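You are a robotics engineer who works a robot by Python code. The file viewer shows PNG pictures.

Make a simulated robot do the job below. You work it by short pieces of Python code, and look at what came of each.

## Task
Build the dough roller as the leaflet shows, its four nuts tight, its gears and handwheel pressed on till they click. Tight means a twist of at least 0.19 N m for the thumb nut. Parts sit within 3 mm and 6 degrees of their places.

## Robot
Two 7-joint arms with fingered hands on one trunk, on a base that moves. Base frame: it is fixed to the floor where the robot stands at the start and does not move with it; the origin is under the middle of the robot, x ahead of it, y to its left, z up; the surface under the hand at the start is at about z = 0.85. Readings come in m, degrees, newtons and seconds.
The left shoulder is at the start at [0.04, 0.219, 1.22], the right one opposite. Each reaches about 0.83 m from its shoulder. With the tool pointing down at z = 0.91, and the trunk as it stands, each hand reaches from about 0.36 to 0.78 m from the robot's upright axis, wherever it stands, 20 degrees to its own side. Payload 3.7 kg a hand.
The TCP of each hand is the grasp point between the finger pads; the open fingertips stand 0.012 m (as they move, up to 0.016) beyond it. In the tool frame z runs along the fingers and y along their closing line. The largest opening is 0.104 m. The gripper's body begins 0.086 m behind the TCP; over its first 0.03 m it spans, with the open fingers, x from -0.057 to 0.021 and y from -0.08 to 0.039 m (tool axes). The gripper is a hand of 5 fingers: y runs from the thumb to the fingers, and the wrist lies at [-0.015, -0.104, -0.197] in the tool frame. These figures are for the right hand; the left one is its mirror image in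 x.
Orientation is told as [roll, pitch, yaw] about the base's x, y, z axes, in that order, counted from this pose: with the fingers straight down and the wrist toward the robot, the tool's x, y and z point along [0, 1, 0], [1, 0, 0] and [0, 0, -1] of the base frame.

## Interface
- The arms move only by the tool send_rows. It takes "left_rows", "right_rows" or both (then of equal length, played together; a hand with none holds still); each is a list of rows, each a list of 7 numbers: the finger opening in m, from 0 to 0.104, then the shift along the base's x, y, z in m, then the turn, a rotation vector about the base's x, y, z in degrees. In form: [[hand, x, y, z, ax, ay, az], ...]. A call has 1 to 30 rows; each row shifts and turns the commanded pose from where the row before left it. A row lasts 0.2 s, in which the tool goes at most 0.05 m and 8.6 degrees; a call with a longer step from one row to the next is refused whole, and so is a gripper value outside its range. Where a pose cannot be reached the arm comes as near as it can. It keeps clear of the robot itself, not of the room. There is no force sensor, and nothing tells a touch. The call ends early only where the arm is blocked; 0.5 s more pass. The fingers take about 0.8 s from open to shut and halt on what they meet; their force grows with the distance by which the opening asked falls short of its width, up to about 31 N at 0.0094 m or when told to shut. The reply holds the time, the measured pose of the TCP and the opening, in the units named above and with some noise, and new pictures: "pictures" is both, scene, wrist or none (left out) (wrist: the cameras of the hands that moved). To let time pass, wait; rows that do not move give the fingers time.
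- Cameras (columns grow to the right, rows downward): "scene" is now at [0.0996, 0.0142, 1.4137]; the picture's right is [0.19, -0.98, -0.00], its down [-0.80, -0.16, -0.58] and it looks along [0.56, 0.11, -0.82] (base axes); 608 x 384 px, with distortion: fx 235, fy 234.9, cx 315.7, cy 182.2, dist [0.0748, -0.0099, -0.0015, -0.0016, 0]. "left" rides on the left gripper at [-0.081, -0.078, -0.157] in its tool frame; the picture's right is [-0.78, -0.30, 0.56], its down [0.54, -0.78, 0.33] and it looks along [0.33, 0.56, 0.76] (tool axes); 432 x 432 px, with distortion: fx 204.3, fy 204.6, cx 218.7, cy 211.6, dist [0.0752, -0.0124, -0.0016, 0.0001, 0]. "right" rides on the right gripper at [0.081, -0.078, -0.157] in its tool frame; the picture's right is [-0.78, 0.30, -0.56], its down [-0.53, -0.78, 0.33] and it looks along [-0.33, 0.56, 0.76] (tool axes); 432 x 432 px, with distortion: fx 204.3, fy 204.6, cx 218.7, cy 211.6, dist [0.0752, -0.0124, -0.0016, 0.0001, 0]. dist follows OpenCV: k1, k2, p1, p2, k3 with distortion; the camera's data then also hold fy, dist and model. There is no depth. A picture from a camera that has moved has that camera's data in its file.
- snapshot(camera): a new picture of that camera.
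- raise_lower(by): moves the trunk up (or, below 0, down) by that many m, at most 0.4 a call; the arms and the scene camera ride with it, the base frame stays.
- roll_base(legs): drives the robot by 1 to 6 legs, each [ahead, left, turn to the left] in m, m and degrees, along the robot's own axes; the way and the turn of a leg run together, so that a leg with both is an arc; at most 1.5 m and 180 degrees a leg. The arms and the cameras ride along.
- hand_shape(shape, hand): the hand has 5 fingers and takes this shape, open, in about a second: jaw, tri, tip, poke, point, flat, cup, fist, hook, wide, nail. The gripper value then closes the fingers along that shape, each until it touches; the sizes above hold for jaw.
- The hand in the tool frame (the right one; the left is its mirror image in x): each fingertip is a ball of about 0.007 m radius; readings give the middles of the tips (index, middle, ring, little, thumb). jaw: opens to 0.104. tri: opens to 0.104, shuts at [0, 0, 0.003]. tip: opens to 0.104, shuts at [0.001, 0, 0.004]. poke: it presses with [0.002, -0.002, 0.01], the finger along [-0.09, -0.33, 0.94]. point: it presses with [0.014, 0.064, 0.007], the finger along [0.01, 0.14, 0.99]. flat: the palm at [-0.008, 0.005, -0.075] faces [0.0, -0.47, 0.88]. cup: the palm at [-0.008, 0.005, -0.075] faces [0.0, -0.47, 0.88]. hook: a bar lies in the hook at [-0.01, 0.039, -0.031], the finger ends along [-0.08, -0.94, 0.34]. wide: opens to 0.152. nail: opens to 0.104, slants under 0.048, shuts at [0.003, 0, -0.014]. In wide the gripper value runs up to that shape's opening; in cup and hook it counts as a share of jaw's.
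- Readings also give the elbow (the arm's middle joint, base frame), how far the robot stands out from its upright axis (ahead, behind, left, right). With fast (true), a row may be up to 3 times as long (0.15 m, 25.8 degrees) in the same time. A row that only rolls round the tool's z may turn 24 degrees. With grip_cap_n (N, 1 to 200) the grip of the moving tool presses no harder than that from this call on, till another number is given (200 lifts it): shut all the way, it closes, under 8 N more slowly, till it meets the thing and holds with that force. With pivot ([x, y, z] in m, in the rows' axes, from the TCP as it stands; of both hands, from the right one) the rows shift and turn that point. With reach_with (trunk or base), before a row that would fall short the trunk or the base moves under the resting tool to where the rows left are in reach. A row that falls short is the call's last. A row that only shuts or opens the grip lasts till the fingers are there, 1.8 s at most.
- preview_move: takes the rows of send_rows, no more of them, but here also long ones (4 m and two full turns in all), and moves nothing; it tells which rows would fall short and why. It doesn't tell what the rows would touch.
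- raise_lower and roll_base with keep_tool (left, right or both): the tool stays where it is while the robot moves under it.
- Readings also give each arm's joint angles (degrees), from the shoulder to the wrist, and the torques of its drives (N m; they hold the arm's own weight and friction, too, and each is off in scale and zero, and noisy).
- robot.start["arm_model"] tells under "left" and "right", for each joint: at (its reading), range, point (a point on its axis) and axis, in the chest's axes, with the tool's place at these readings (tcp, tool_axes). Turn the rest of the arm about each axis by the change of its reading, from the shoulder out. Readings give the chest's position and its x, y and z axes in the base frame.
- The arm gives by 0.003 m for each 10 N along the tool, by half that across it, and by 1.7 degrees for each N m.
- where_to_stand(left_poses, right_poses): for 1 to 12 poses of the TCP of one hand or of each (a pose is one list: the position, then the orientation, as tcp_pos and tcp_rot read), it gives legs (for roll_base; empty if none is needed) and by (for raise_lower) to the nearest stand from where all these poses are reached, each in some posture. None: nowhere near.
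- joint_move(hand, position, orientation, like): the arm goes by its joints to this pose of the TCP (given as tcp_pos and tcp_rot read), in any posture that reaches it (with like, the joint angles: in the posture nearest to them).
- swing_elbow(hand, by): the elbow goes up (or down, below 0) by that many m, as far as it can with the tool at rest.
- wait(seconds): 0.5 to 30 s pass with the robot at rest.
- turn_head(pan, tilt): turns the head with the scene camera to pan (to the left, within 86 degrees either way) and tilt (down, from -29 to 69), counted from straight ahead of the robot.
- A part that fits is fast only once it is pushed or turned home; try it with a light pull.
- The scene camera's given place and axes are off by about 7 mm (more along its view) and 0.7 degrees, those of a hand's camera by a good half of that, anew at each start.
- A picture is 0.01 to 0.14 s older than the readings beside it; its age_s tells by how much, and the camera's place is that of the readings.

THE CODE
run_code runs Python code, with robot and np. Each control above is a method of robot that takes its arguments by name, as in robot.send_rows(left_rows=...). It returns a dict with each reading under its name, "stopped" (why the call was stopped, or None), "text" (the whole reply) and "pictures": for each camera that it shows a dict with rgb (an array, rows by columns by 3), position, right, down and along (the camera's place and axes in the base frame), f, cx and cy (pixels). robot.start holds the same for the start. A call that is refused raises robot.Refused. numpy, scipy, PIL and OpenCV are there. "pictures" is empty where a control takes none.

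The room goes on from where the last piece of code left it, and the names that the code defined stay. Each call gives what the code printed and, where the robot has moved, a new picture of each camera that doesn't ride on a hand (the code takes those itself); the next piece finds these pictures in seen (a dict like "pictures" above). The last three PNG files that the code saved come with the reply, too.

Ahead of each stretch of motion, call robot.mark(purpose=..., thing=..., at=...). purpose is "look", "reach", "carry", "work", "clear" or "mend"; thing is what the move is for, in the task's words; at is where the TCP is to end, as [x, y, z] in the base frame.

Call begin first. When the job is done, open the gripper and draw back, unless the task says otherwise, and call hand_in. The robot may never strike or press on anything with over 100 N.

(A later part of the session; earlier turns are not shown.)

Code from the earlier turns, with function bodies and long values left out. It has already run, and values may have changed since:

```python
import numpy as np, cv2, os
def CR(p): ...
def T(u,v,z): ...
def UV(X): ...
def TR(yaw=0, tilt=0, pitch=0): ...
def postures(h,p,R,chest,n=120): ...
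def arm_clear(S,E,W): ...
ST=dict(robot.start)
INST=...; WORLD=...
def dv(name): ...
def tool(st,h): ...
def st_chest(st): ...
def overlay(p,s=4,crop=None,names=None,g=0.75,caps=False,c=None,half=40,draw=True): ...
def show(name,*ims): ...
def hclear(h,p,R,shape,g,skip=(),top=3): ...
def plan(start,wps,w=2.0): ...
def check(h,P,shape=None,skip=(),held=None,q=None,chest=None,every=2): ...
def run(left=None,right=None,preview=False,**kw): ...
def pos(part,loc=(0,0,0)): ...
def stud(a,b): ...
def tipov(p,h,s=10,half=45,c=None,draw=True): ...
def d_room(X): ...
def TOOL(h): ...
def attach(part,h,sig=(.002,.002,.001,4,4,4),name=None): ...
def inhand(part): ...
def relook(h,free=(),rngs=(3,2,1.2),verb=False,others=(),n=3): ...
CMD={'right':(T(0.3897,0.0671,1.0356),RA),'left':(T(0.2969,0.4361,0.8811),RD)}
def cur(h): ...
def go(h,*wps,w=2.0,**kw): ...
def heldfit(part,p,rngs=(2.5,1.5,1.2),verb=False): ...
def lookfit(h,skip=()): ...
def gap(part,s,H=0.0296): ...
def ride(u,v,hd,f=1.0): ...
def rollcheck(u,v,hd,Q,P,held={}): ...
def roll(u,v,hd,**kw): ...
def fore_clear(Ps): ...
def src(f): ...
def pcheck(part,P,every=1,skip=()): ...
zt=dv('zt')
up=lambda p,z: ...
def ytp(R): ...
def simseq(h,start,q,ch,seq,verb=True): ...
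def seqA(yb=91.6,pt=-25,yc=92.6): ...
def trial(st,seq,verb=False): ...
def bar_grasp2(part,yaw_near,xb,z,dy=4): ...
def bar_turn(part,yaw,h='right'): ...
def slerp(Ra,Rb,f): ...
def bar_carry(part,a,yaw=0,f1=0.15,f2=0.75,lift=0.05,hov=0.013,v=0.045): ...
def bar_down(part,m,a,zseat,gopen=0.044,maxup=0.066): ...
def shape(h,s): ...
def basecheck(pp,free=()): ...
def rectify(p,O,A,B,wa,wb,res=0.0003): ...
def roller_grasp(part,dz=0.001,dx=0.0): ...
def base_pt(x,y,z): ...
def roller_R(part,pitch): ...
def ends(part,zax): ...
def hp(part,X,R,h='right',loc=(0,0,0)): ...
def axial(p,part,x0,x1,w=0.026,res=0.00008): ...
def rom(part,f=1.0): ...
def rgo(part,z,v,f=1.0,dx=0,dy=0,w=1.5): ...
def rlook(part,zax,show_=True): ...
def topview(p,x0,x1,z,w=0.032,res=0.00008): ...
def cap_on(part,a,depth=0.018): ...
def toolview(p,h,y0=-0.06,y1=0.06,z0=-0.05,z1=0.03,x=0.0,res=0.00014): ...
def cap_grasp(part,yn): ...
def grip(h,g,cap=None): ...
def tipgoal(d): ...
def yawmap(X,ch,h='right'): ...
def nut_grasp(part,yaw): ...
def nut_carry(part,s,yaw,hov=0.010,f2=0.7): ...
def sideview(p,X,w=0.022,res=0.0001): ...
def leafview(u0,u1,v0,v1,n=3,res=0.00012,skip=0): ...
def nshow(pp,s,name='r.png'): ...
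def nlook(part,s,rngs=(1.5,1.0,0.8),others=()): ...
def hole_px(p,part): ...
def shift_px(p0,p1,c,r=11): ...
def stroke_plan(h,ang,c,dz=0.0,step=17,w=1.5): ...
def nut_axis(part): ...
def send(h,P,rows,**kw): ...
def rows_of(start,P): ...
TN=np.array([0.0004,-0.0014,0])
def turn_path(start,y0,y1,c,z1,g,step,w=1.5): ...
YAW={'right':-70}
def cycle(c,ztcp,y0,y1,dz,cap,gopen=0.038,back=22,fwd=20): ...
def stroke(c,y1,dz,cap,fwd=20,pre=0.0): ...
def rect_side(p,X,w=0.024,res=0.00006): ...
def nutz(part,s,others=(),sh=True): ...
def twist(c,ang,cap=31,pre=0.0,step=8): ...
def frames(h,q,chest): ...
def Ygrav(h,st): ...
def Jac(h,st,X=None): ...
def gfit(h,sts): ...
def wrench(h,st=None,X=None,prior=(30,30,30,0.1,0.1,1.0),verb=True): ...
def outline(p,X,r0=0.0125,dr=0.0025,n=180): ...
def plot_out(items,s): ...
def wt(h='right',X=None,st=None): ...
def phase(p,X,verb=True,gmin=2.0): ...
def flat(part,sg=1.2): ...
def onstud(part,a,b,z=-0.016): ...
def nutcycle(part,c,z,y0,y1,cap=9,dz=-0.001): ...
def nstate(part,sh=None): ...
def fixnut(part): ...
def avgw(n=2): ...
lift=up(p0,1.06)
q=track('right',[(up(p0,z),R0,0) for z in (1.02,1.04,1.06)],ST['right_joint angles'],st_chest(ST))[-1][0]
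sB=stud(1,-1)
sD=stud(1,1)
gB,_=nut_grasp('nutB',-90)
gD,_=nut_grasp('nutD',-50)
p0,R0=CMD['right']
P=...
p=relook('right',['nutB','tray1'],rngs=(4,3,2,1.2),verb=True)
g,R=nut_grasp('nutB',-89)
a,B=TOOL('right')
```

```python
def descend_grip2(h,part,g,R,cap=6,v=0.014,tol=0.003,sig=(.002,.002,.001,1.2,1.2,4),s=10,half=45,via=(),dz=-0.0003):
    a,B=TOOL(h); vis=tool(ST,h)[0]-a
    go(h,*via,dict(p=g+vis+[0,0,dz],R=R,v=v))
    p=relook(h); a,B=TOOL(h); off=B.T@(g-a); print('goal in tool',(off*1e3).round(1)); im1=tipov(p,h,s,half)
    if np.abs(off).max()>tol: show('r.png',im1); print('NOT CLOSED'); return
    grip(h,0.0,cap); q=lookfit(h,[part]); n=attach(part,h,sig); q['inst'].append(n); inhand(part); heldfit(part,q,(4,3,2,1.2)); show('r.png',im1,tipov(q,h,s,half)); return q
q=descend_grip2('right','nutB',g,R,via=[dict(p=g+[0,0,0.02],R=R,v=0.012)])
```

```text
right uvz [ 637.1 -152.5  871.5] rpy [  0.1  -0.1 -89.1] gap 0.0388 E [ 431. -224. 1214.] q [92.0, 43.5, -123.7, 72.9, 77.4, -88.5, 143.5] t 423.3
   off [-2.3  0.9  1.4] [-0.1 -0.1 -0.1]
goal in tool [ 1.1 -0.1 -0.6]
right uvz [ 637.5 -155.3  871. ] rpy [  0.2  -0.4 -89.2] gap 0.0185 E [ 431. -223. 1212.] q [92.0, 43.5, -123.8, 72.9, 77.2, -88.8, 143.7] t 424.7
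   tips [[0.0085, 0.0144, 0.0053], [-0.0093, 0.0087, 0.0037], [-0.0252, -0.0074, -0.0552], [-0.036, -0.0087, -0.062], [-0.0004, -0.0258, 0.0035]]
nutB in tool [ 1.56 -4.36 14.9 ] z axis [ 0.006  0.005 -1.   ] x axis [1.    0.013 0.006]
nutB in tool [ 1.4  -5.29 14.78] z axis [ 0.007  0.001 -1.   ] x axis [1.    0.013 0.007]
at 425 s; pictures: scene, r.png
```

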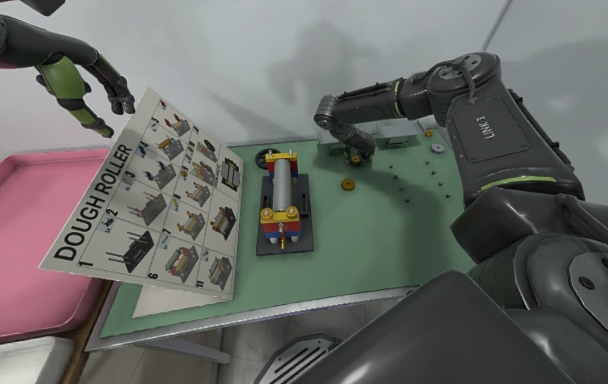

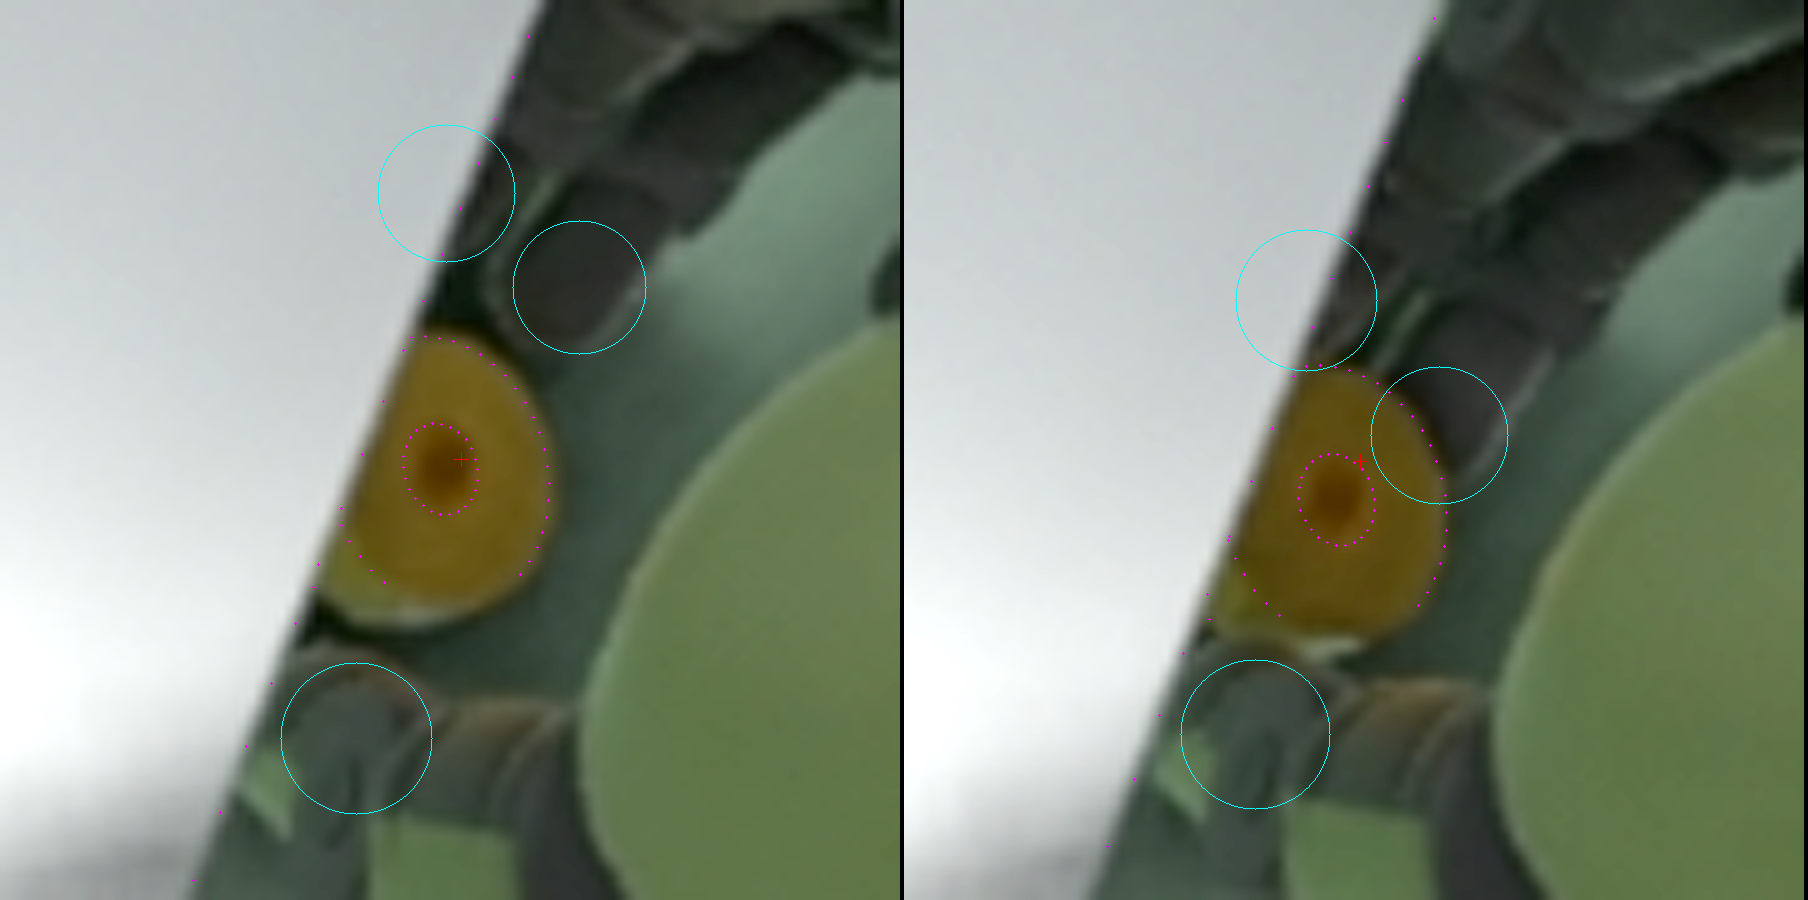

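```python
wt()
p0,R0=CMD['right']; go('right',dict(p=p0+[0,0,0.003],v=0.0015),w=1.0); print(ST['right_fingertips']); wt()
I=INST[WORLD['nutB']]; I['sig'][:3]=0.004
q=relook('right'); heldfit('nutB',q,(4,3,2,1.2)); print('nut z',(pos('nutB')[2]-zt)*1e3); show('r.png',tipov(q,'right',10,45))
```

```text
F tool [ 0.2 -4.6  6.5] Mz 0.086
right uvz [ 640.5 -151.9  872.5] rpy [ -0.1  -0.1 -88.9] gap 0.0139 E [ 432. -223. 1213.] q [92.2, 43.5, -123.5, 72.8, 77.4, -88.8, 143.2] t 425.8
   off [ 1.   1.6 -0.6] [-0.1  0.1  0.1]
[[0.0105, 0.0083, 0.0039], [-0.0084, 0.008, 0.0041], [-0.0248, -0.0069, -0.061], [-0.0357, -0.0077, -0.0676], [0.0003, -0.0251, 0.0032]]
   F tool [-0.3 -0.4 -1.4] Mz -0.017
nutB in tool [ 1.99 -6.7  13.93] z axis [ 0.008  0.001 -1.   ] x axis [1.    0.013 0.008]
nut z 2.133767264893449
at 426 s; pictures: scene, r.png
```

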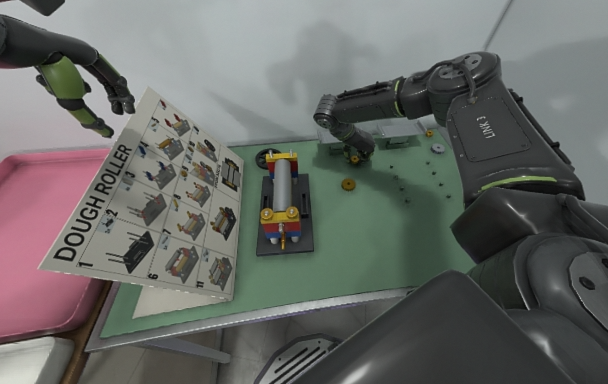

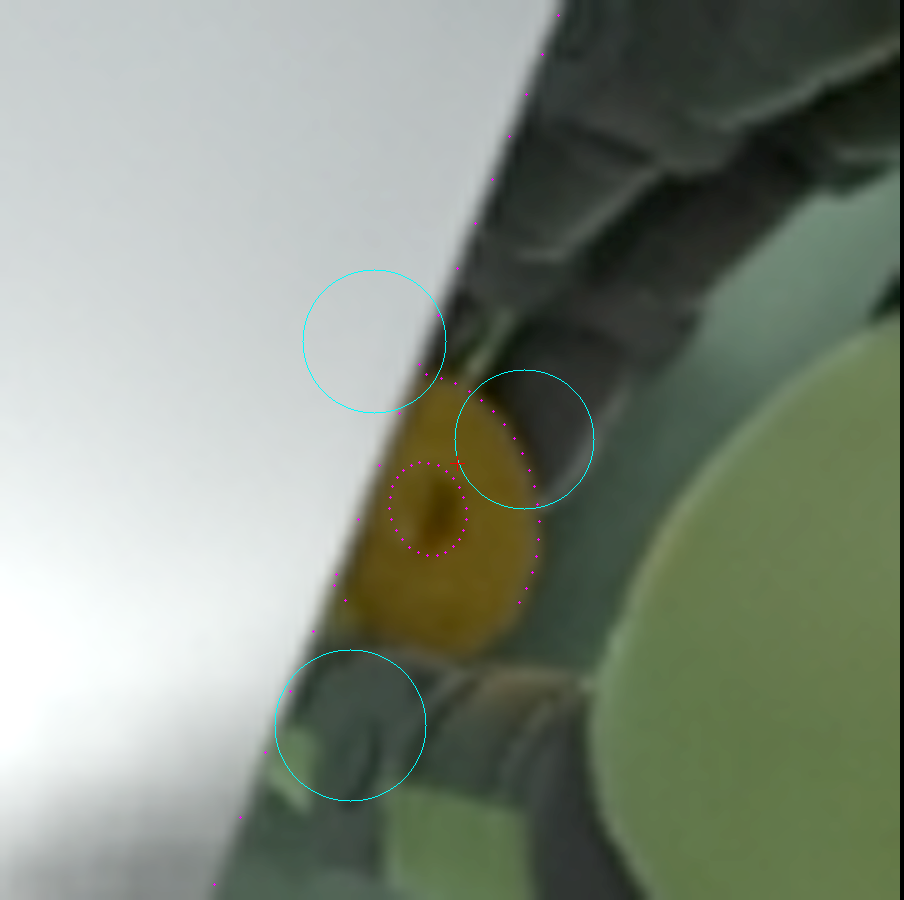

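```python
s=stud(1,-1); p0,R0=CMD['right']; R=TR(25); X=hp('nutB',s+[0,0,0.010],R)
P=plan(cur('right'),[dict(p=p0+T(-0.002,0,0.014),v=0.01),dict(p=p0+T(-0.018,0.004,0.075),v=0.03),dict(p=up(p0+(X-p0)*0.3,1.01),R=TR(-62),v=0.04,a=8),dict(p=up(p0+(X-p0)*0.75,X[2]+0.016),R=TR(-8),v=0.045,a=8),dict(p=X,R=R,v=0.03,a=8)],w=2.2)
robot.mark(purpose='carry',thing='thumb nut',at=[float(x) for x in X-[0,0,0.025]])
check('right',P,skip=('mat','nutB'),every=3); pcheck('nutB',P)
```

```text
0 [ 639. -153.  875.] g0 E [ 432. -223. 1213.] q [  92.   43. -123.   72.   78.  -89.  143.] arm [293. 229. 121. 171.  83.] [(7.6, 'table', 'mid2'), (12.1, 'tray1', 'ix1')] 
3 [ 627. -150.  929.] g0 E [ 424. -242. 1242.] q [ 100.   47. -123.   80.   78.  -95.  143.] arm [318. 210. 134. 225. 113.] [(28.3, 'tray1', 'ix2'), (54.7, 'wallB', 'cam')] 
6 [ 621. -108.  992.] g0 E [ 416. -248. 1276.] q [ 108.   48. -122.   92.   75.  -97.  133.] arm [323. 204. 171. 287. 148.] [(68.4, 'tray1', 'ix2'), (94.3, 'wallB', 'cam')] 
9 [ 613.  -62. 1019.] g0 E [ 410. -254. 1292.] q [ 113.   48. -121.  101.   69.  -91.  119.] arm [322. 198. 213. 308. 173.] [(90.9, 'tray1', 'ix2'), (102.3, 'cap1', 'thb2')] 
12 [ 602.  -20. 1033.] g0 E [ 403. -263. 1299.] q [ 115.   50. -120.  108.   65.  -82.  104.] arm [327. 189. 244. 308. 193.] [(71.9, 'cap1', 'thb2'), (72.8, 'base', 'thb2')] 
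15 [ 590.   21. 1036.] g0 E [ 399. -271. 1297.] q [ 116.   52. -119.  112.   64.  -70.   86.] arm [332. 181. 257. 308. 201.] [(39.6, 'base', 'ix2'), (48.3, 'cap1', 'ix2')] 
18 [ 580.   55. 1026.] g0 E [ 401. -271. 1290.] q [ 114.   52. -119.  111.   65.  -57.   67.] arm [328. 181. 253. 308. 191.] [(15.8, 'base', 'thb2'), (33.9, 'cap1', 'ix2')] 
19 [ 579.   58. 1025.] g0 E [ 401. -271. 1290.] q [ 113.   52. -119.  111.   66.  -56.   65.] arm [328. 181. 252. 308. 190.] [(14.7, 'base', 'thb2'), (33.0, 'cap1', 'ix2')] 
part: [(0, 4.6, 'table'), (1, 12.8, 'table'), (2, 30.5, 'tray1'), (3, 30.0, 'tray1'), (4, 40.4, 'tray1'), (5, 54.1, 'tray1'), (6, 68.4, 'tray1'), (7, 82.0, 'tray1'), (8, 87.9, 'tray1'), (9, 91.1, 'tray1'), (10, 83.9, 'cap1'), (11, 73.4, 'cap1'), (12, 64.5, 'cap1'), (13, 54.7, 'base'), (14, 44.7, 'base'), (15, 33.3, 'base'), (16, 21.9, 'base'), (17, 13.7, 'base'), (18, 11.1, 'base'), (19, 10.3, 'base')]
at 426 s; pictures: none, as the robot has not moved
```

```python
def nlook(part,s,rngs=(2.5,1.5,1.0,0.8),others=()):
    pp=relook('right',others=others,rngs=(4,3,2,1.2)); p=pp[0] if others else pp; I=INST[WORLD[part]]; I['sig'][2]=0.002; heldfit(part,pp,rngs); gap(part,s,dv('nutH')); print('   tcp z',round(TOOL('right')[0][2]*1e3,1),'tips',(np.array(ST['right_fingertips'])[[0,1,4]]*1e3).round(1).tolist()); return p
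run(right=P); YAW['right']=25
I=INST[WORLD['nutB']]; I['t0']=I['t'].copy()
p=nlook('nutB',s); show('r.png',overlay(p,2.2),overlay(p,14,c=s,half=32))
```

```text
right uvz [ 579.4   58.1 1024.6] rpy [-0.  -0.3 25. ] gap 0.0133 E [ 402. -276. 1284.] q [112.0, 52.9, -116.3, 111.5, 64.9, -57.0, 65.0] t 430.5
   off [-0.1  0.2 -0.7] [ 0.2 -0.2  0. ]
nutB in tool [ 2.07 -6.89 14.28] z axis [ 0.001  0.003 -1.   ] x axis [1.    0.013 0.001]
bottom - stud [-0.59 -0.14  9.64] top [-0.58 -0.14 24.61]
   tcp z 1025.0 tips [[10.5, 8.3, 3.9], [-9.4, 6.9, 3.8], [0.3, -25.1, 3.2]]
at 430 s; pictures: scene, r.png
```

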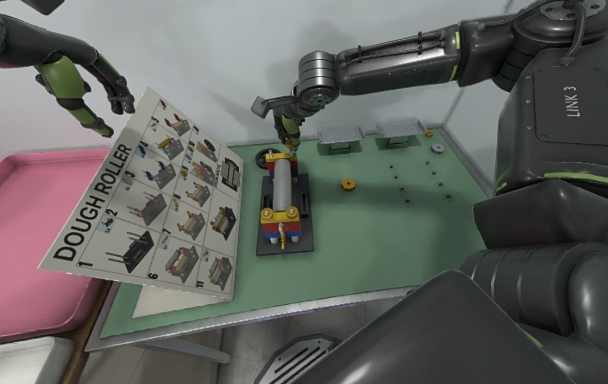

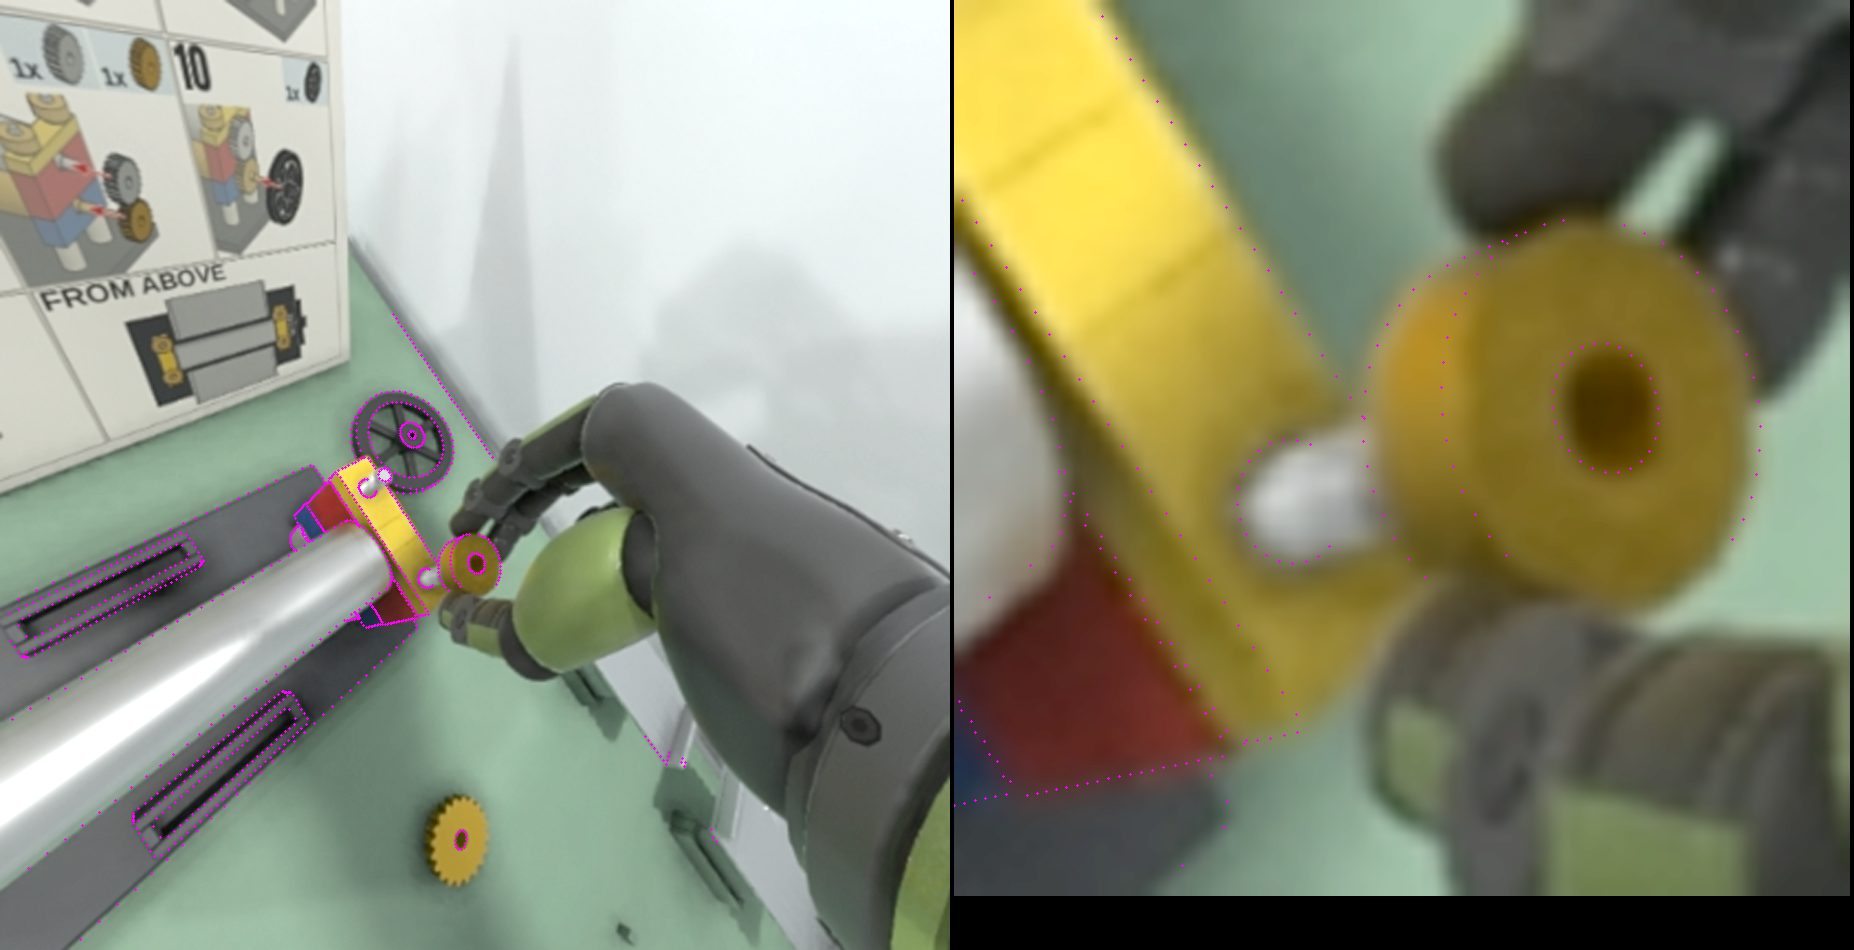

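```python
p0,R0=CMD['right']; d=s-pos('nutB'); 
go('right',dict(p=p0+[0.5*d[0],0.5*d[1],-0.0088],v=0.005),w=1.5)
p=nlook('nutB',s); show('r.png',overlay(p,14,c=s,half=32))
```

```text
right uvz [ 578.8   58.5 1015.4] rpy [ 0.  -0.1 24.9] gap 0.0133 E [ 401. -269. 1285.] q [111.6, 52.4, -117.8, 111.3, 63.8, -55.8, 66.2] t 431.5
   off [-0.9  0.5 -1.1] [ 0.1 -0.1 -0.1]
nutB in tool [ 2.15 -6.92 14.24] z axis [ 0.002  0.001 -1.   ] x axis [1.    0.013 0.002]
bottom - stud [-0.01 -0.77  1.06] top [-0.02 -0.74 16.03]
   tcp z 1016.4 tips [[10.5, 8.3, 3.9], [-9.4, 6.9, 3.8], [0.3, -25.1, 3.2]]
at 432 s; pictures: scene, r.png
```

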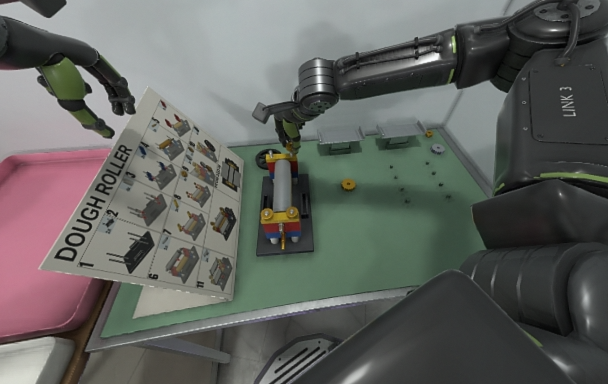

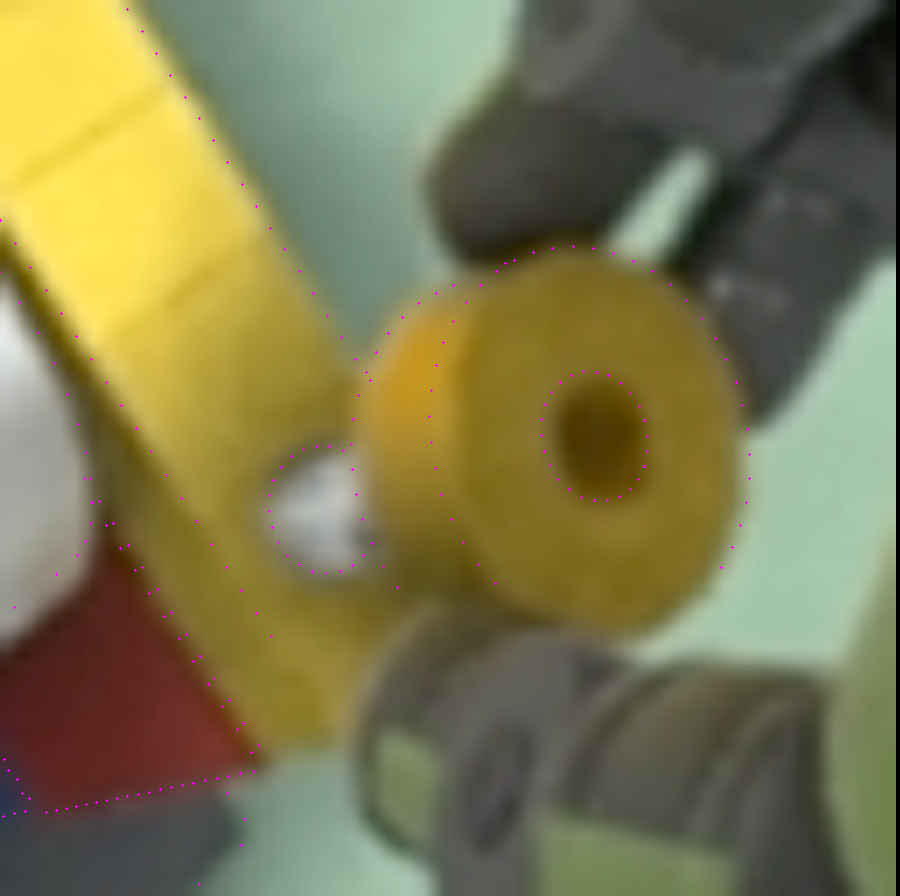

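```python
def nut_insert(part,s):
    p0,R0=CMD['right']; d=(s-pos(part))*[0.5,0.5,0]
    go('right',dict(p=p0+d+[0,0,-0.001],v=0.003),dict(p=p0+d+[0,0,-0.007],v=0.004),w=1.2)
    p=nlook(part,s); w=wt(X=s); z=(pos(part)-s)[2]
    if z>-0.004 or w[2]<-3: show('r.png',overlay(p,14,c=s,half=32)); print('HUNG'); return
    p0,R0=CMD['right']; d=(s-pos(part))*[0.4,0.4,0]
    go('right',dict(p=p0+d+[0,0,-0.0180-z],v=0.004),w=1.2)
    p=nlook(part,s); wt(X=s); show('r.png',overlay(p,14,c=s,half=32))
nut_insert('nutB',s)
```

```text
right uvz [ 578.8   57.8 1009.7] rpy [ 0.  -0.1 24.9] gap 0.0134 E [ 401. -270. 1279.] q [110.6, 52.4, -118.0, 111.6, 62.4, -55.4, 67.2] t 432.8
   off [-0.9 -0.6  0.2] [ 0.1 -0.1 -0.1]
nutB in tool [ 2.15 -6.77 14.37] z axis [ 0.001  0.004 -1.   ] x axis [1.    0.013 0.001]
bottom - stud [-0.98 -0.95 -6.19] top [-0.95 -0.93  8.78]
   tcp z 1009.3 tips [[10.5, 8.3, 3.9], [-9.4, 6.9, 3.8], [0.3, -25.1, 3.2]]
   F tool [-0.1 -1.8 -1.3] Mz -0.058
right uvz [579.5  58.8 999.2] rpy [-0.1 -0.2 24.9] gap 0.0137 E [ 402. -268. 1276.] q [109.1, 52.1, -118.1, 111.1, 60.8, -54.7, 68.0] t 434.1
   off [-0.7  0.   1.5] [ 0.  -0.2 -0.1]
nutB in tool [ 2.41 -6.83 13.44] z axis [ 0.005  0.003 -1.   ] x axis [1.    0.013 0.005]
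bottom - stud [ -0.52   0.13 -15.17] top [-0.55  0.23 -0.21]
   tcp z 999.4 tips [[10.5, 8.3, 3.9], [-9.4, 6.9, 3.8], [0.3, -25.1, 3.2]]
   F tool [0.3 1.1 3.9] Mz 0.014
at 434 s; pictures: scene, r.png
```

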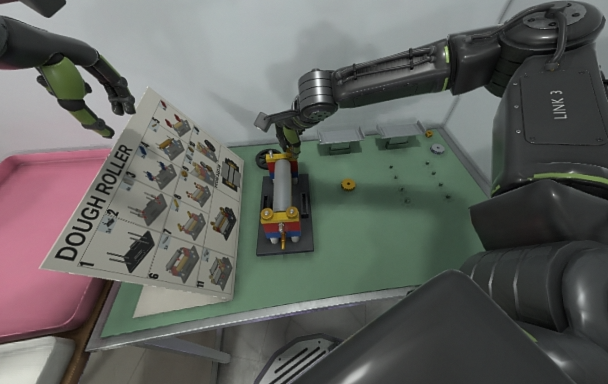

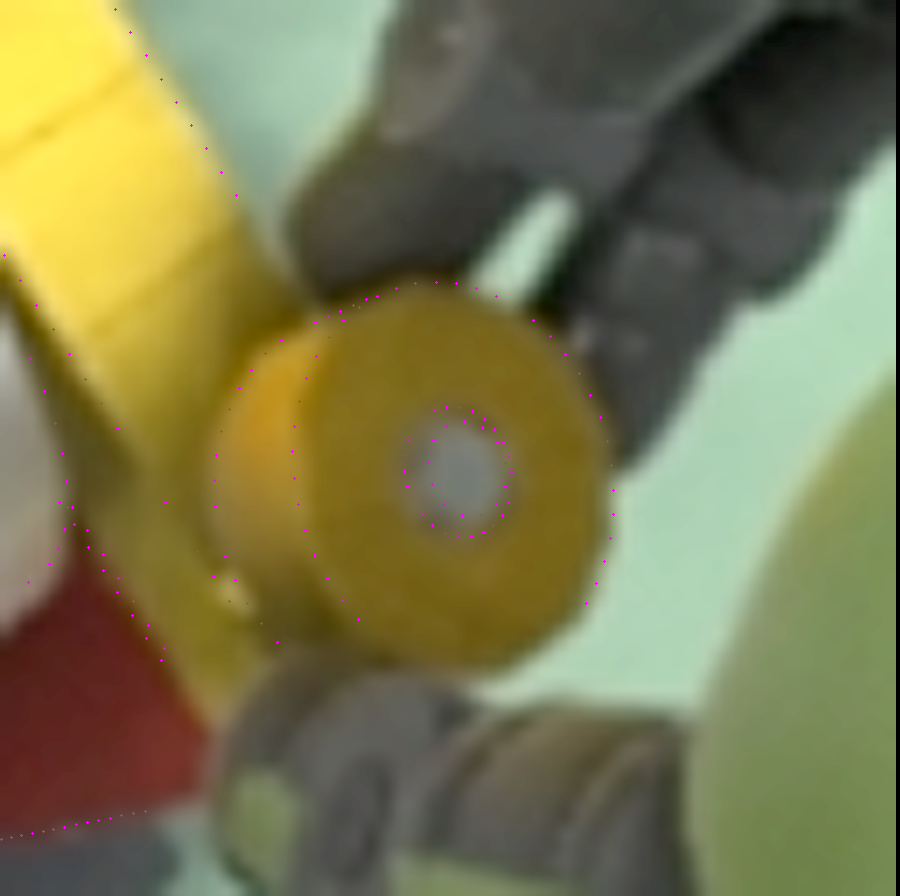

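```python
robot.mark(purpose='work',thing='thumb nut',at=[float(x) for x in up(s,0.996)])
p0,R0=CMD['right']; c=up(p0+R0@INST[WORLD['nutB']]['t'],0.992); print(UV(c-s)*1e3)
c=up(s+0.5*(c-s),0.992)
twist(c,-100,cap=7,step=8.4); wt(X=up(s,0.992)); p=nlook('nutB',s)
show('r.png',overlay(p,14,c=s,half=32))
rep_=postures
st=cur('right'); P=turn_path(st,YAW['right'],178,c,0.9975,0.032,22); check('right',P,skip=('nutB','base','cap1','cap2','silver'),every=3)
print([round(np.linalg.norm(r[1:4])*1e3,1) for r in rows_of(st,P)])
```

```text
[ 0.2585  0.1106 -9.0659]
right uvz [572.6  51.1 999.3] rpy [  0.1  -0.2 -75.4] gap 0.0135 E [ 440. -123. 1278.] q [103.7, 24.8, -114.4, 84.4, 87.3, -106.0, 152.0] t 437.1
   off [0.3 0.4 1.6] [-0.1 -0.2 -0.4]
   torq [12.79, -0.91, 3.83, -0.73, 0.04, -0.56, 0.06] tips [[9.4, 9.7, 4.2], [-10.2, 5.8, 4.0], [0.3, -25.1, 3.2]]
   F tool [-1.1  0.6  3.3] Mz -0.021
nutB in tool [ 2.45 -6.87 13.05] z axis [ 0.008  0.003 -1.   ] x axis [1.    0.013 0.008]
bottom - stud [ -0.49   0.05 -15.13] top [-0.43  0.02 -0.17]
   tcp z 999.0 tips [[9.4, 9.7, 4.2], [-10.2, 5.8, 4.0], [0.3, -25.1, 3.2]]
0 [573.  51. 998.] g32 E [ 442. -128. 1279.] q [ 104.   26. -115.   87.   84. -103.  146.] arm [192. 324. 223. 293. 151.] [(18.6, 'red2', 'thb2'), (47.4, 'gold', 'thb2')] 
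3 [578.  56. 998.] g32 E [ 421. -225. 1291.] q [ 110.   43. -120.  110.   60.  -73.  100.] arm [273. 227. 270. 293. 159.] [(20.1, 'red2', 'thb2'), (51.5, 'gold', 'thb2')] 
6 [576.  61. 998.] g32 E [ 398. -282. 1274.] q [ 110.   55. -121.  101.   98.  -37.    2.] arm [347. 170. 202. 293. 165.] [(17.9, 'red2', 'ix2'), (47.9, 'gold', 'ix2')] 
9 [572.  60. 998.] g32 E [ 435. -211. 1229.] q [  94.   42. -102.   67.  134.  -79.  -88.] arm [323. 241.  94. 293. 166.] [(17.7, 'red2', 'mid2'), (44.9, 'gold', 'mid2')] 
12 [571.  58. 998.] g32 E [ 448. -112. 1225.] q [  93.   24. -103.   45.  127. -110. -132.] arm [253. 331.  67. 293. 160.] [(21.4, 'red2', 'mid2'), (46.9, 'gold', 'mid2')] 
[np.float64(1.0), np.float64(2.5), np.float64(2.5), np.float64(2.3), np.float64(2.1), np.float64(2.0), np.float64(1.8), np.float64(1.6), np.float64(1.4), np.float64(1.2), np.float64(1.1), np.float64(0.8), np.float64(0.3)]
at 437 s; pictures: scene, r.png
```

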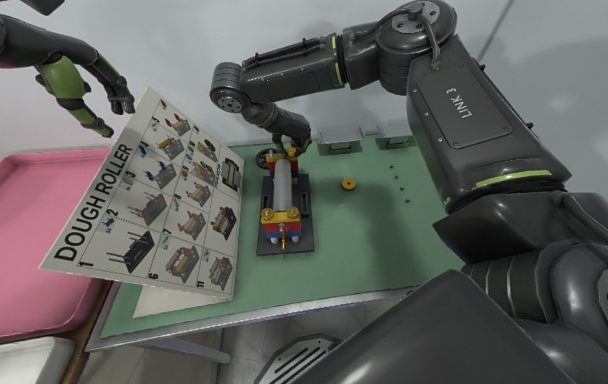

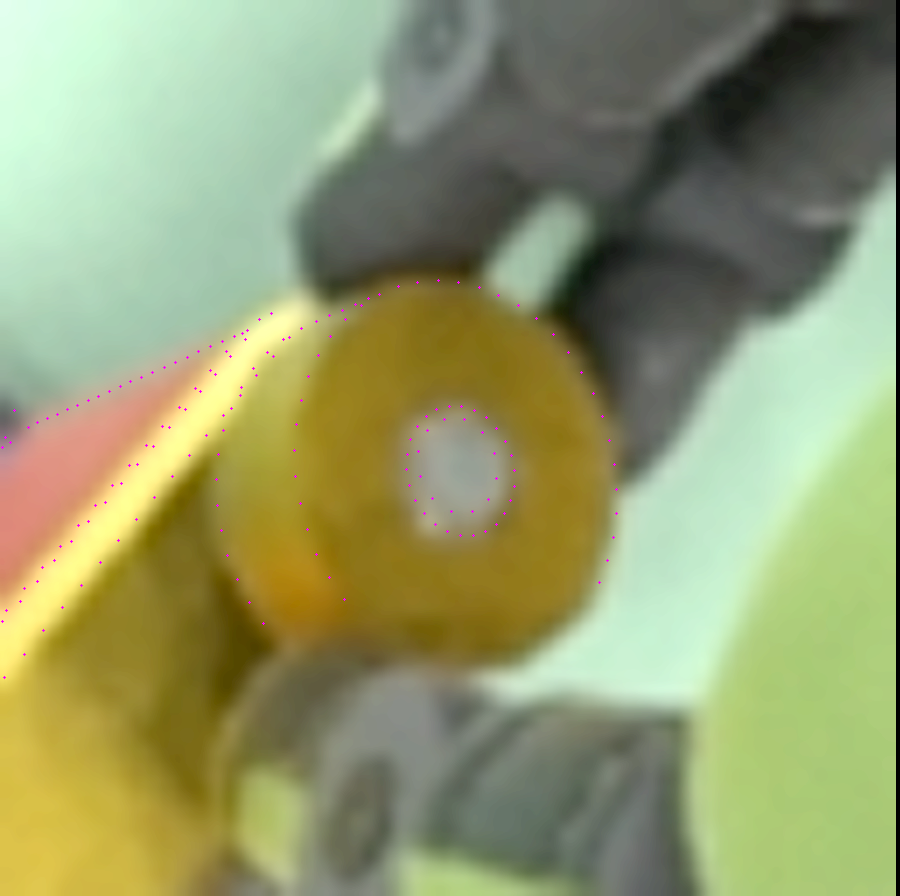

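```python
def cycle(c,ztcp,y0,y1,dz,cap,gopen=0.032,back=22,fwd=20):
    st=cur('right'); P=[(st[0],st[1],gopen)]; pc=up(c-st[1]@TN,st[0][2])
    if np.linalg.norm(pc-st[0])>0.002: P+=[(0.4*st[0]+0.6*pc,st[1],gopen),(pc,st[1],gopen)]
    P+=turn_path(P[-1],YAW['right'],y0,c,ztcp,gopen,back); send('right',P,rows_of(st,P)); YAW['right']=y0
onstud('nutB',1,-1,-0.0153); c=up(s+T(-0.0003,-0.0003,0),0.992)
pa1,w=nutcycle('nutB',c,0.9975,178,-77,dz=-0.0012)
pa2,w=nutcycle('nutB',c,0.9968,178,-77) if np.linalg.norm(w[:2])<5 else (pa1,w)
p=nutz('nutB',s,sh=False)
show('r.png',*[overlay(x,10,c=s,half=28,draw=False,g=0.6) for x in (pa1,pa2,p)])
```

```text
right uvz [572.3  58.2 998.1] rpy [  0.1  -0.3 177.8] gap 0.0329 E [ 450. -118. 1227.] q [93.3, 24.7, -102.6, 47.3, 127.0, -109.5, -131.1] t 441.8
   off [1.3 0.1 0.6] [-0.1  0.3 -0.2]
nut in tool [ 0.2 -1.5 13.8] z -16.18 d [-0.3  0.2  0.8]
phase 13.1 amp 0.14 arc 32 rms 0.02
right uvz [571.1  56.3 996.5] rpy [ -0.1  -0.1 -77.2] gap 0.0181 E [ 444. -114. 1276.] q [103.5, 23.1, -114.9, 82.0, 88.8, -106.3, 152.8] t 446.5
   off [-1.2  0.1  0.2] [-0.1  0.1 -0.2]
   torq [14.44, -0.87, 4.6, -0.64, -0.27, -0.24, 0.07] tips [[8.2, 14.5, 4.3], [-8.9, 13.2, 4.0], [-0.2, -19.1, 3.0]]
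   F tool [ 0.3 -0.7  1.5] Mz 0.071
right uvz [571.5  58.2 995.2] rpy [ -0.3   0.  177.9] gap 0.0324 E [ 448. -121. 1222.] q [92.7, 25.0, -101.7, 47.6, 126.2, -109.2, -131.2] t 450.8
   off [ 0.5  0.1 -1.6] [ 0.3  0.  -0.1]
nut in tool [ 0.7 -0.8 11.2] z -17.17 d [0.8 0.6 0.4]
phase: too few 14
right uvz [579.   53.1 997.8] rpy [  0.8   0.1 -77.6] gap 0.0087 E [ 443. -117. 1276.] q [103.5, 23.7, -114.7, 82.3, 88.0, -105.7, 153.3] t 455.0
   off [ 6.7 -3.1  2. ] [ 0.4 -0.7 -0.6]
   torq [9.06, -2.81, 4.12, 3.87, 3.27, -1.4, -0.58] tips [[8.4, 5.3, 3.4], [-9.1, 12.3, 4.0], [9.7, -5.9, 0.0]]
   F tool [-16.   -2.4   4.1] Mz -0.015
nut in tool [-5.7 -4.4 13.9] z -17.56 d [-0.4  1.5  0.6]
at 455 s; pictures: scene, r.png
```

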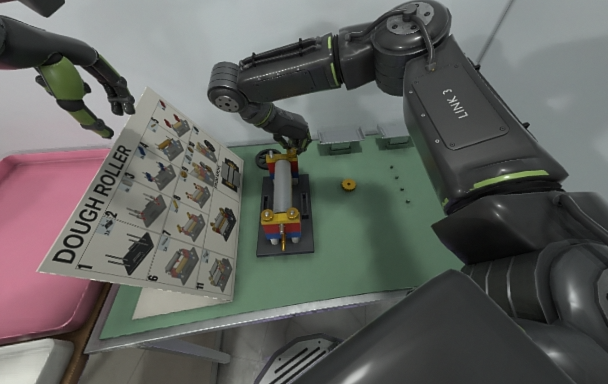

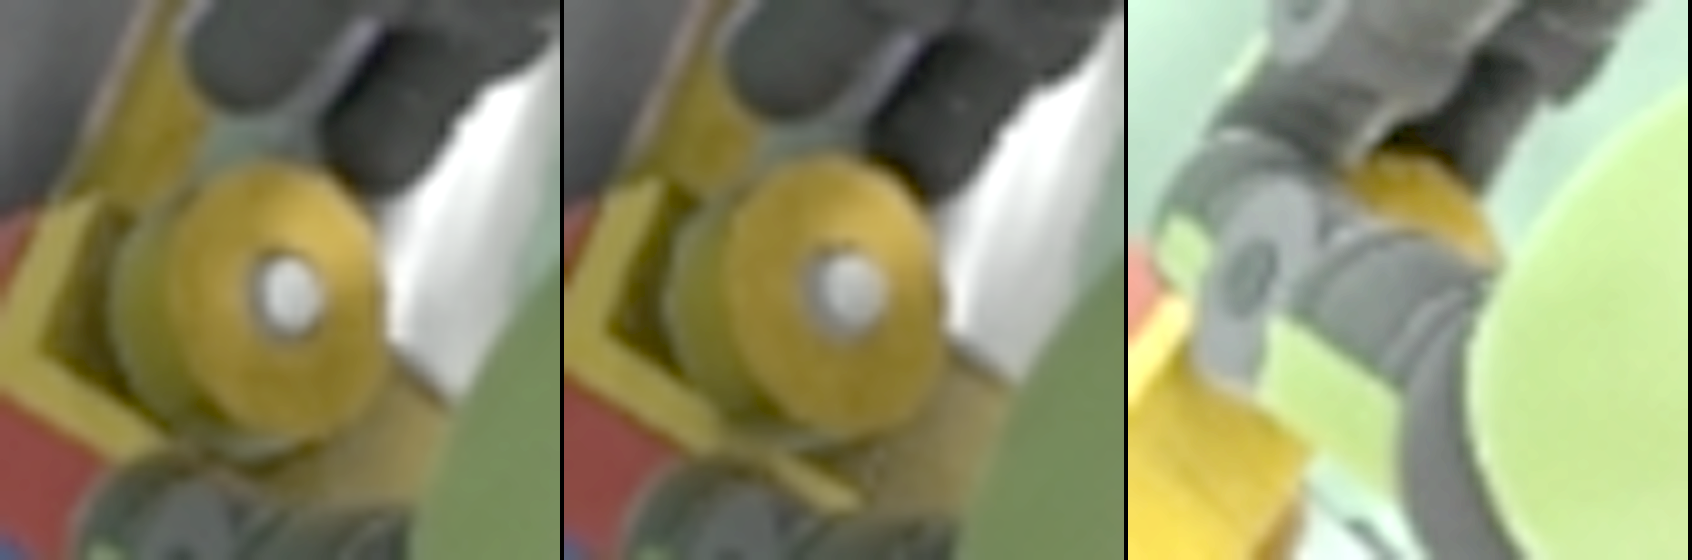

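```python
robot.mark(purpose='mend',thing='thumb nut',at=[float(x) for x in up(s,0.998)])
a,B=tool(ST,'right'); p0,R0=CMD['right']; side=up(p0+0.7*(a-p0),0.9985)
P=[(side,R0,0.034),(side,R0,0.034),(side,R0,0.034),(up(0.5*(side+p0),0.9985),R0,0.034),(up(p0,0.9985),R0,0.034)]
send('right',P,rows_of(cur('right'),P)); wt(X=up(s,0.992)); print(ST['robot x, y, heading'])
p=nutz('nutB',s,sh=True); phase(p,pos('nutB',(0,0,0.015)))
```

```text
right uvz [570.6  54.1 996.4] rpy [ -0.2   0.  -77.1] gap 0.0346 E [ 443. -116. 1274.] q [103.3, 23.6, -114.6, 82.4, 88.5, -106.2, 152.7] t 456.6
   off [-1.7 -2.1 -2.1] [-0.1  0.2 -0.1]
   F tool [0.2 0.3 0.2] Mz 0.036
[0.005, 0.07, 31.5]
nut in tool [ 2.  -2.8 12.1] z -16.00 d [-0.6  0.2  0.8]
phase 17.5 amp 0.17 arc 134 rms 0.07
at 457 s; pictures: scene, r.png
```

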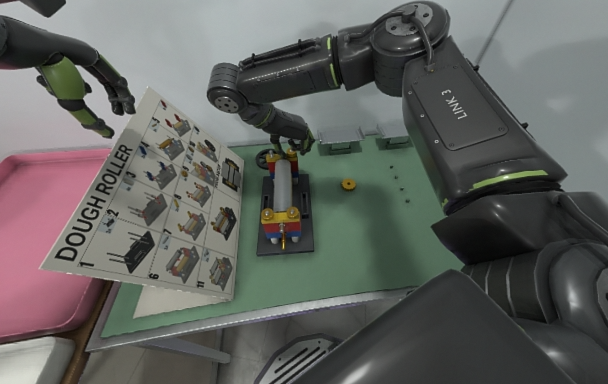

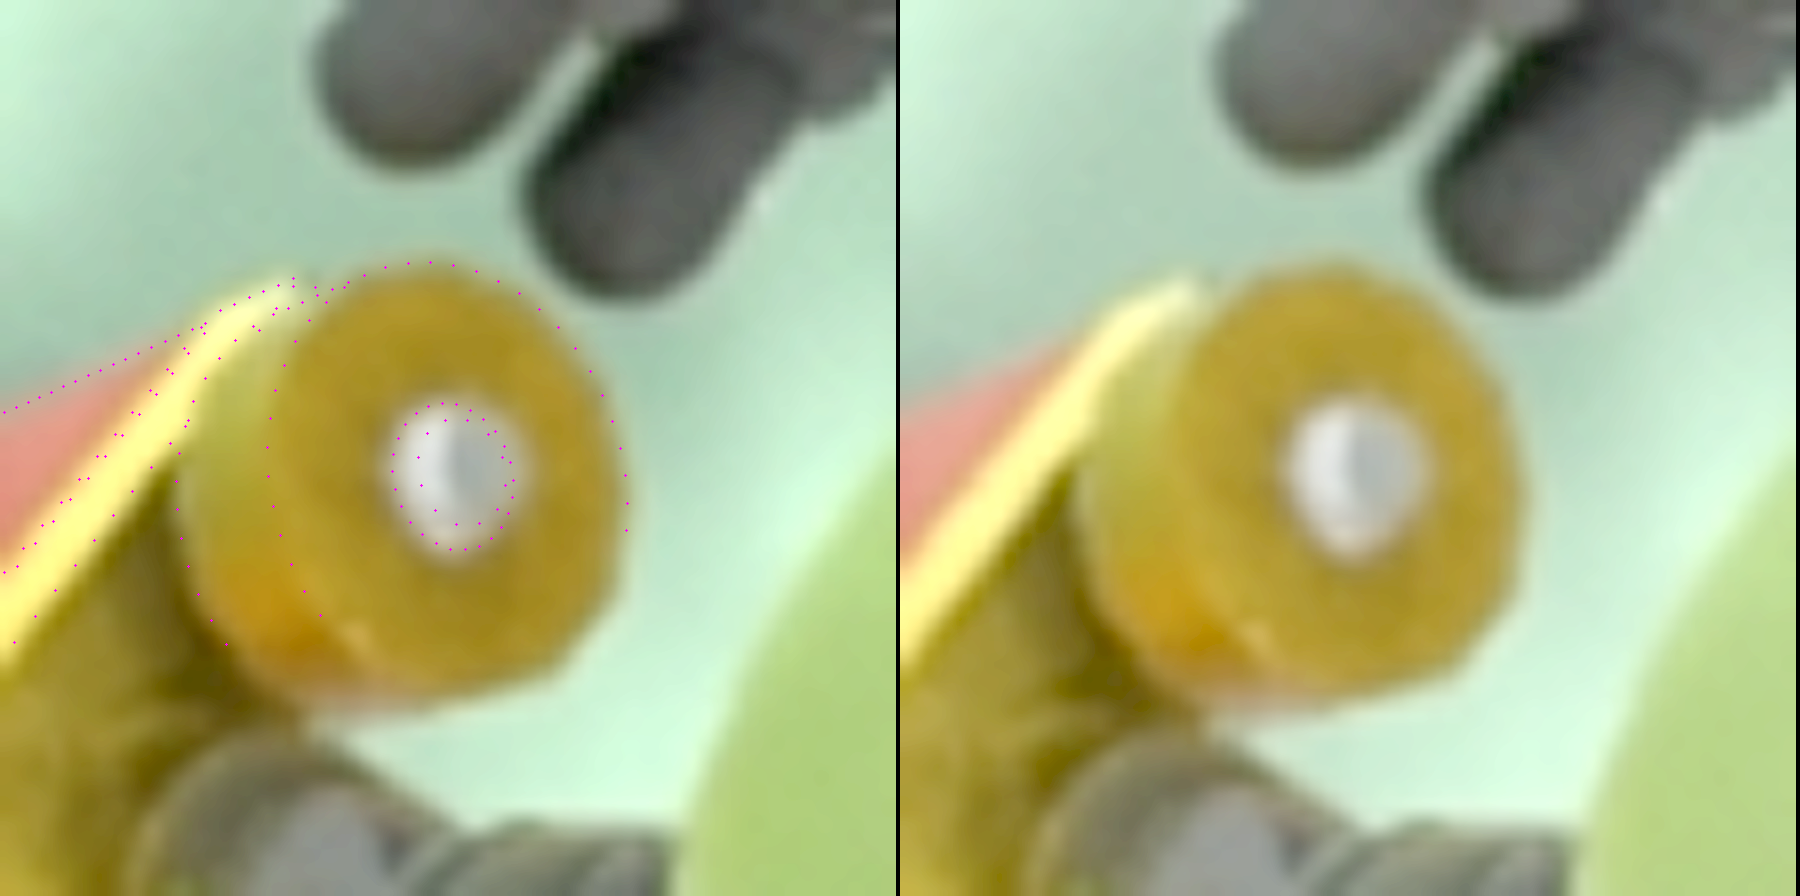

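```python
robot.mark(purpose='work',thing='thumb nut',at=[float(x) for x in up(s,0.997)])
def nutcycle(part,c,z,y0,y1,cap=9,dz=-0.0005,zmin=0.9972):
    cycle(c,z,y0,y1,0,cap,gopen=0.032); I=INST[WORLD[part]]; I['t0']=I['t'].copy(); pa=nutz(part,s,sh=False); za=TOOL('right')[0][2]
    pre=zmin-za if za<zmin-0.0004 else 0.0; print('   z',round(za*1e3,1),'pre',round(pre*1e3,1))
    stroke(c,y1,dz,cap,pre=pre); w=wt(X=up(s,0.992)); return pa,w
c=up(s+T(0.0,0.0,0),0.992)
pa1,w=nutcycle('nutB',c,0.9992,178,-77)
p=nutz('nutB',s,sh=False)
show('r.png',*[overlay(x,10,c=s,half=28,draw=False,g=0.6) for x in (pa1,p)])
```

```text
right uvz [573.2  58.1 998.7] rpy [ -0.2  -0.3 177.9] gap 0.033 E [ 447. -119. 1220.] q [92.0, 24.8, -99.8, 46.9, 125.0, -110.2, -131.0] t 460.3
   off [ 1.9 -0.4 -0.5] [ 0.2  0.3 -0.1]
nut in tool [ 0.8 -0.5 15.6] z -17.81 d [0.1 0.7 0.8]
   z 998.9 pre 0.0
right uvz [570.5  55.3 999.5] rpy [  0.1   0.  -76.9] gap 0.0155 E [ 441. -116. 1282.] q [104.5, 23.5, -115.4, 83.2, 89.4, -105.8, 153.1] t 464.7
   off [-2.1 -1.2  0.8] [ 0.  -0.1  0.1]
   torq [15.14, -0.37, 4.98, -0.88, 0.05, -1.06, 0.08] tips [[10.1, 14.0, 5.1], [-9.5, 12.3, 4.4], [1.5, -18.6, 3.3]]
   F tool [-2.4  0.4 -2.1] Mz -0.044
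nut in tool [ 2.  -1.6 14.1] z -16.51 d [-0.5 -0.2 -0.8]
at 465 s; pictures: scene, r.png
```

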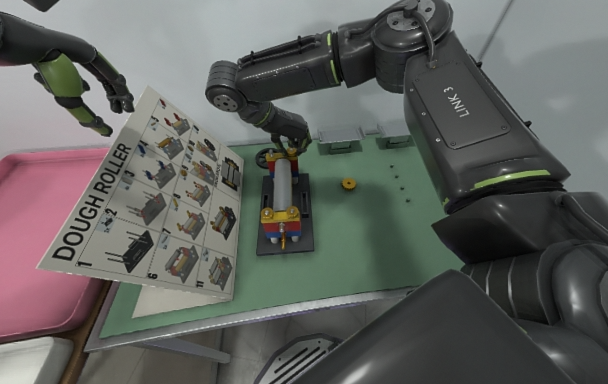

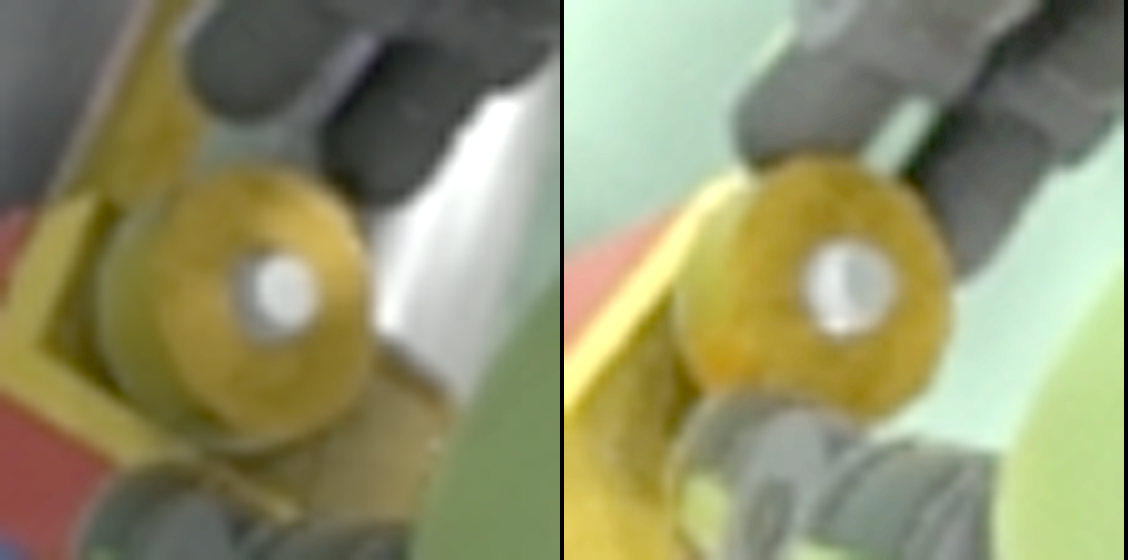

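```python
pa2,w=nutcycle('nutB',c,0.9985,178,-77)
p=nutz('nutB',s,sh=False)
show('r.png',*[overlay(x,10,c=s,half=28,draw=False,g=0.6) for x in (pa2,p)])
```

```text
right uvz [571.7  56.8 998.1] rpy [ -0.2  -0.1 177.7] gap 0.0311 E [ 450. -123. 1229.] q [93.3, 25.0, -102.5, 48.0, 127.1, -109.0, -130.8] t 469.0
   off [ 0.5 -1.6 -0.4] [ 0.2  0.1 -0.3]
nut in tool [ 1.2 -2.4 15.8] z -18.06 d [0.1 1.5 0.6]
   z 998.8 pre 0.0
right uvz [569.9  54.7 998.5] rpy [  0.   -0.2 -77.1] gap 0.0168 E [ 440. -112. 1282.] q [104.9, 22.9, -116.6, 82.5, 90.2, -105.2, 152.9] t 473.3
   off [-2.7 -1.8  0.5] [-0.2 -0.1 -0.1]
   torq [14.71, -1.99, 4.92, -1.55, -0.36, -0.32, 0.13] tips [[9.3, 14.5, 4.9], [-9.0, 13.2, 4.8], [1.1, -19.8, 2.9]]
   F tool [ 0.6 -1.2  0.1] Mz -0.001
nut in tool [ 2.4 -1.9 15.1] z -17.60 d [-0.   0.6  0.6]
at 473 s; pictures: scene, r.png
```

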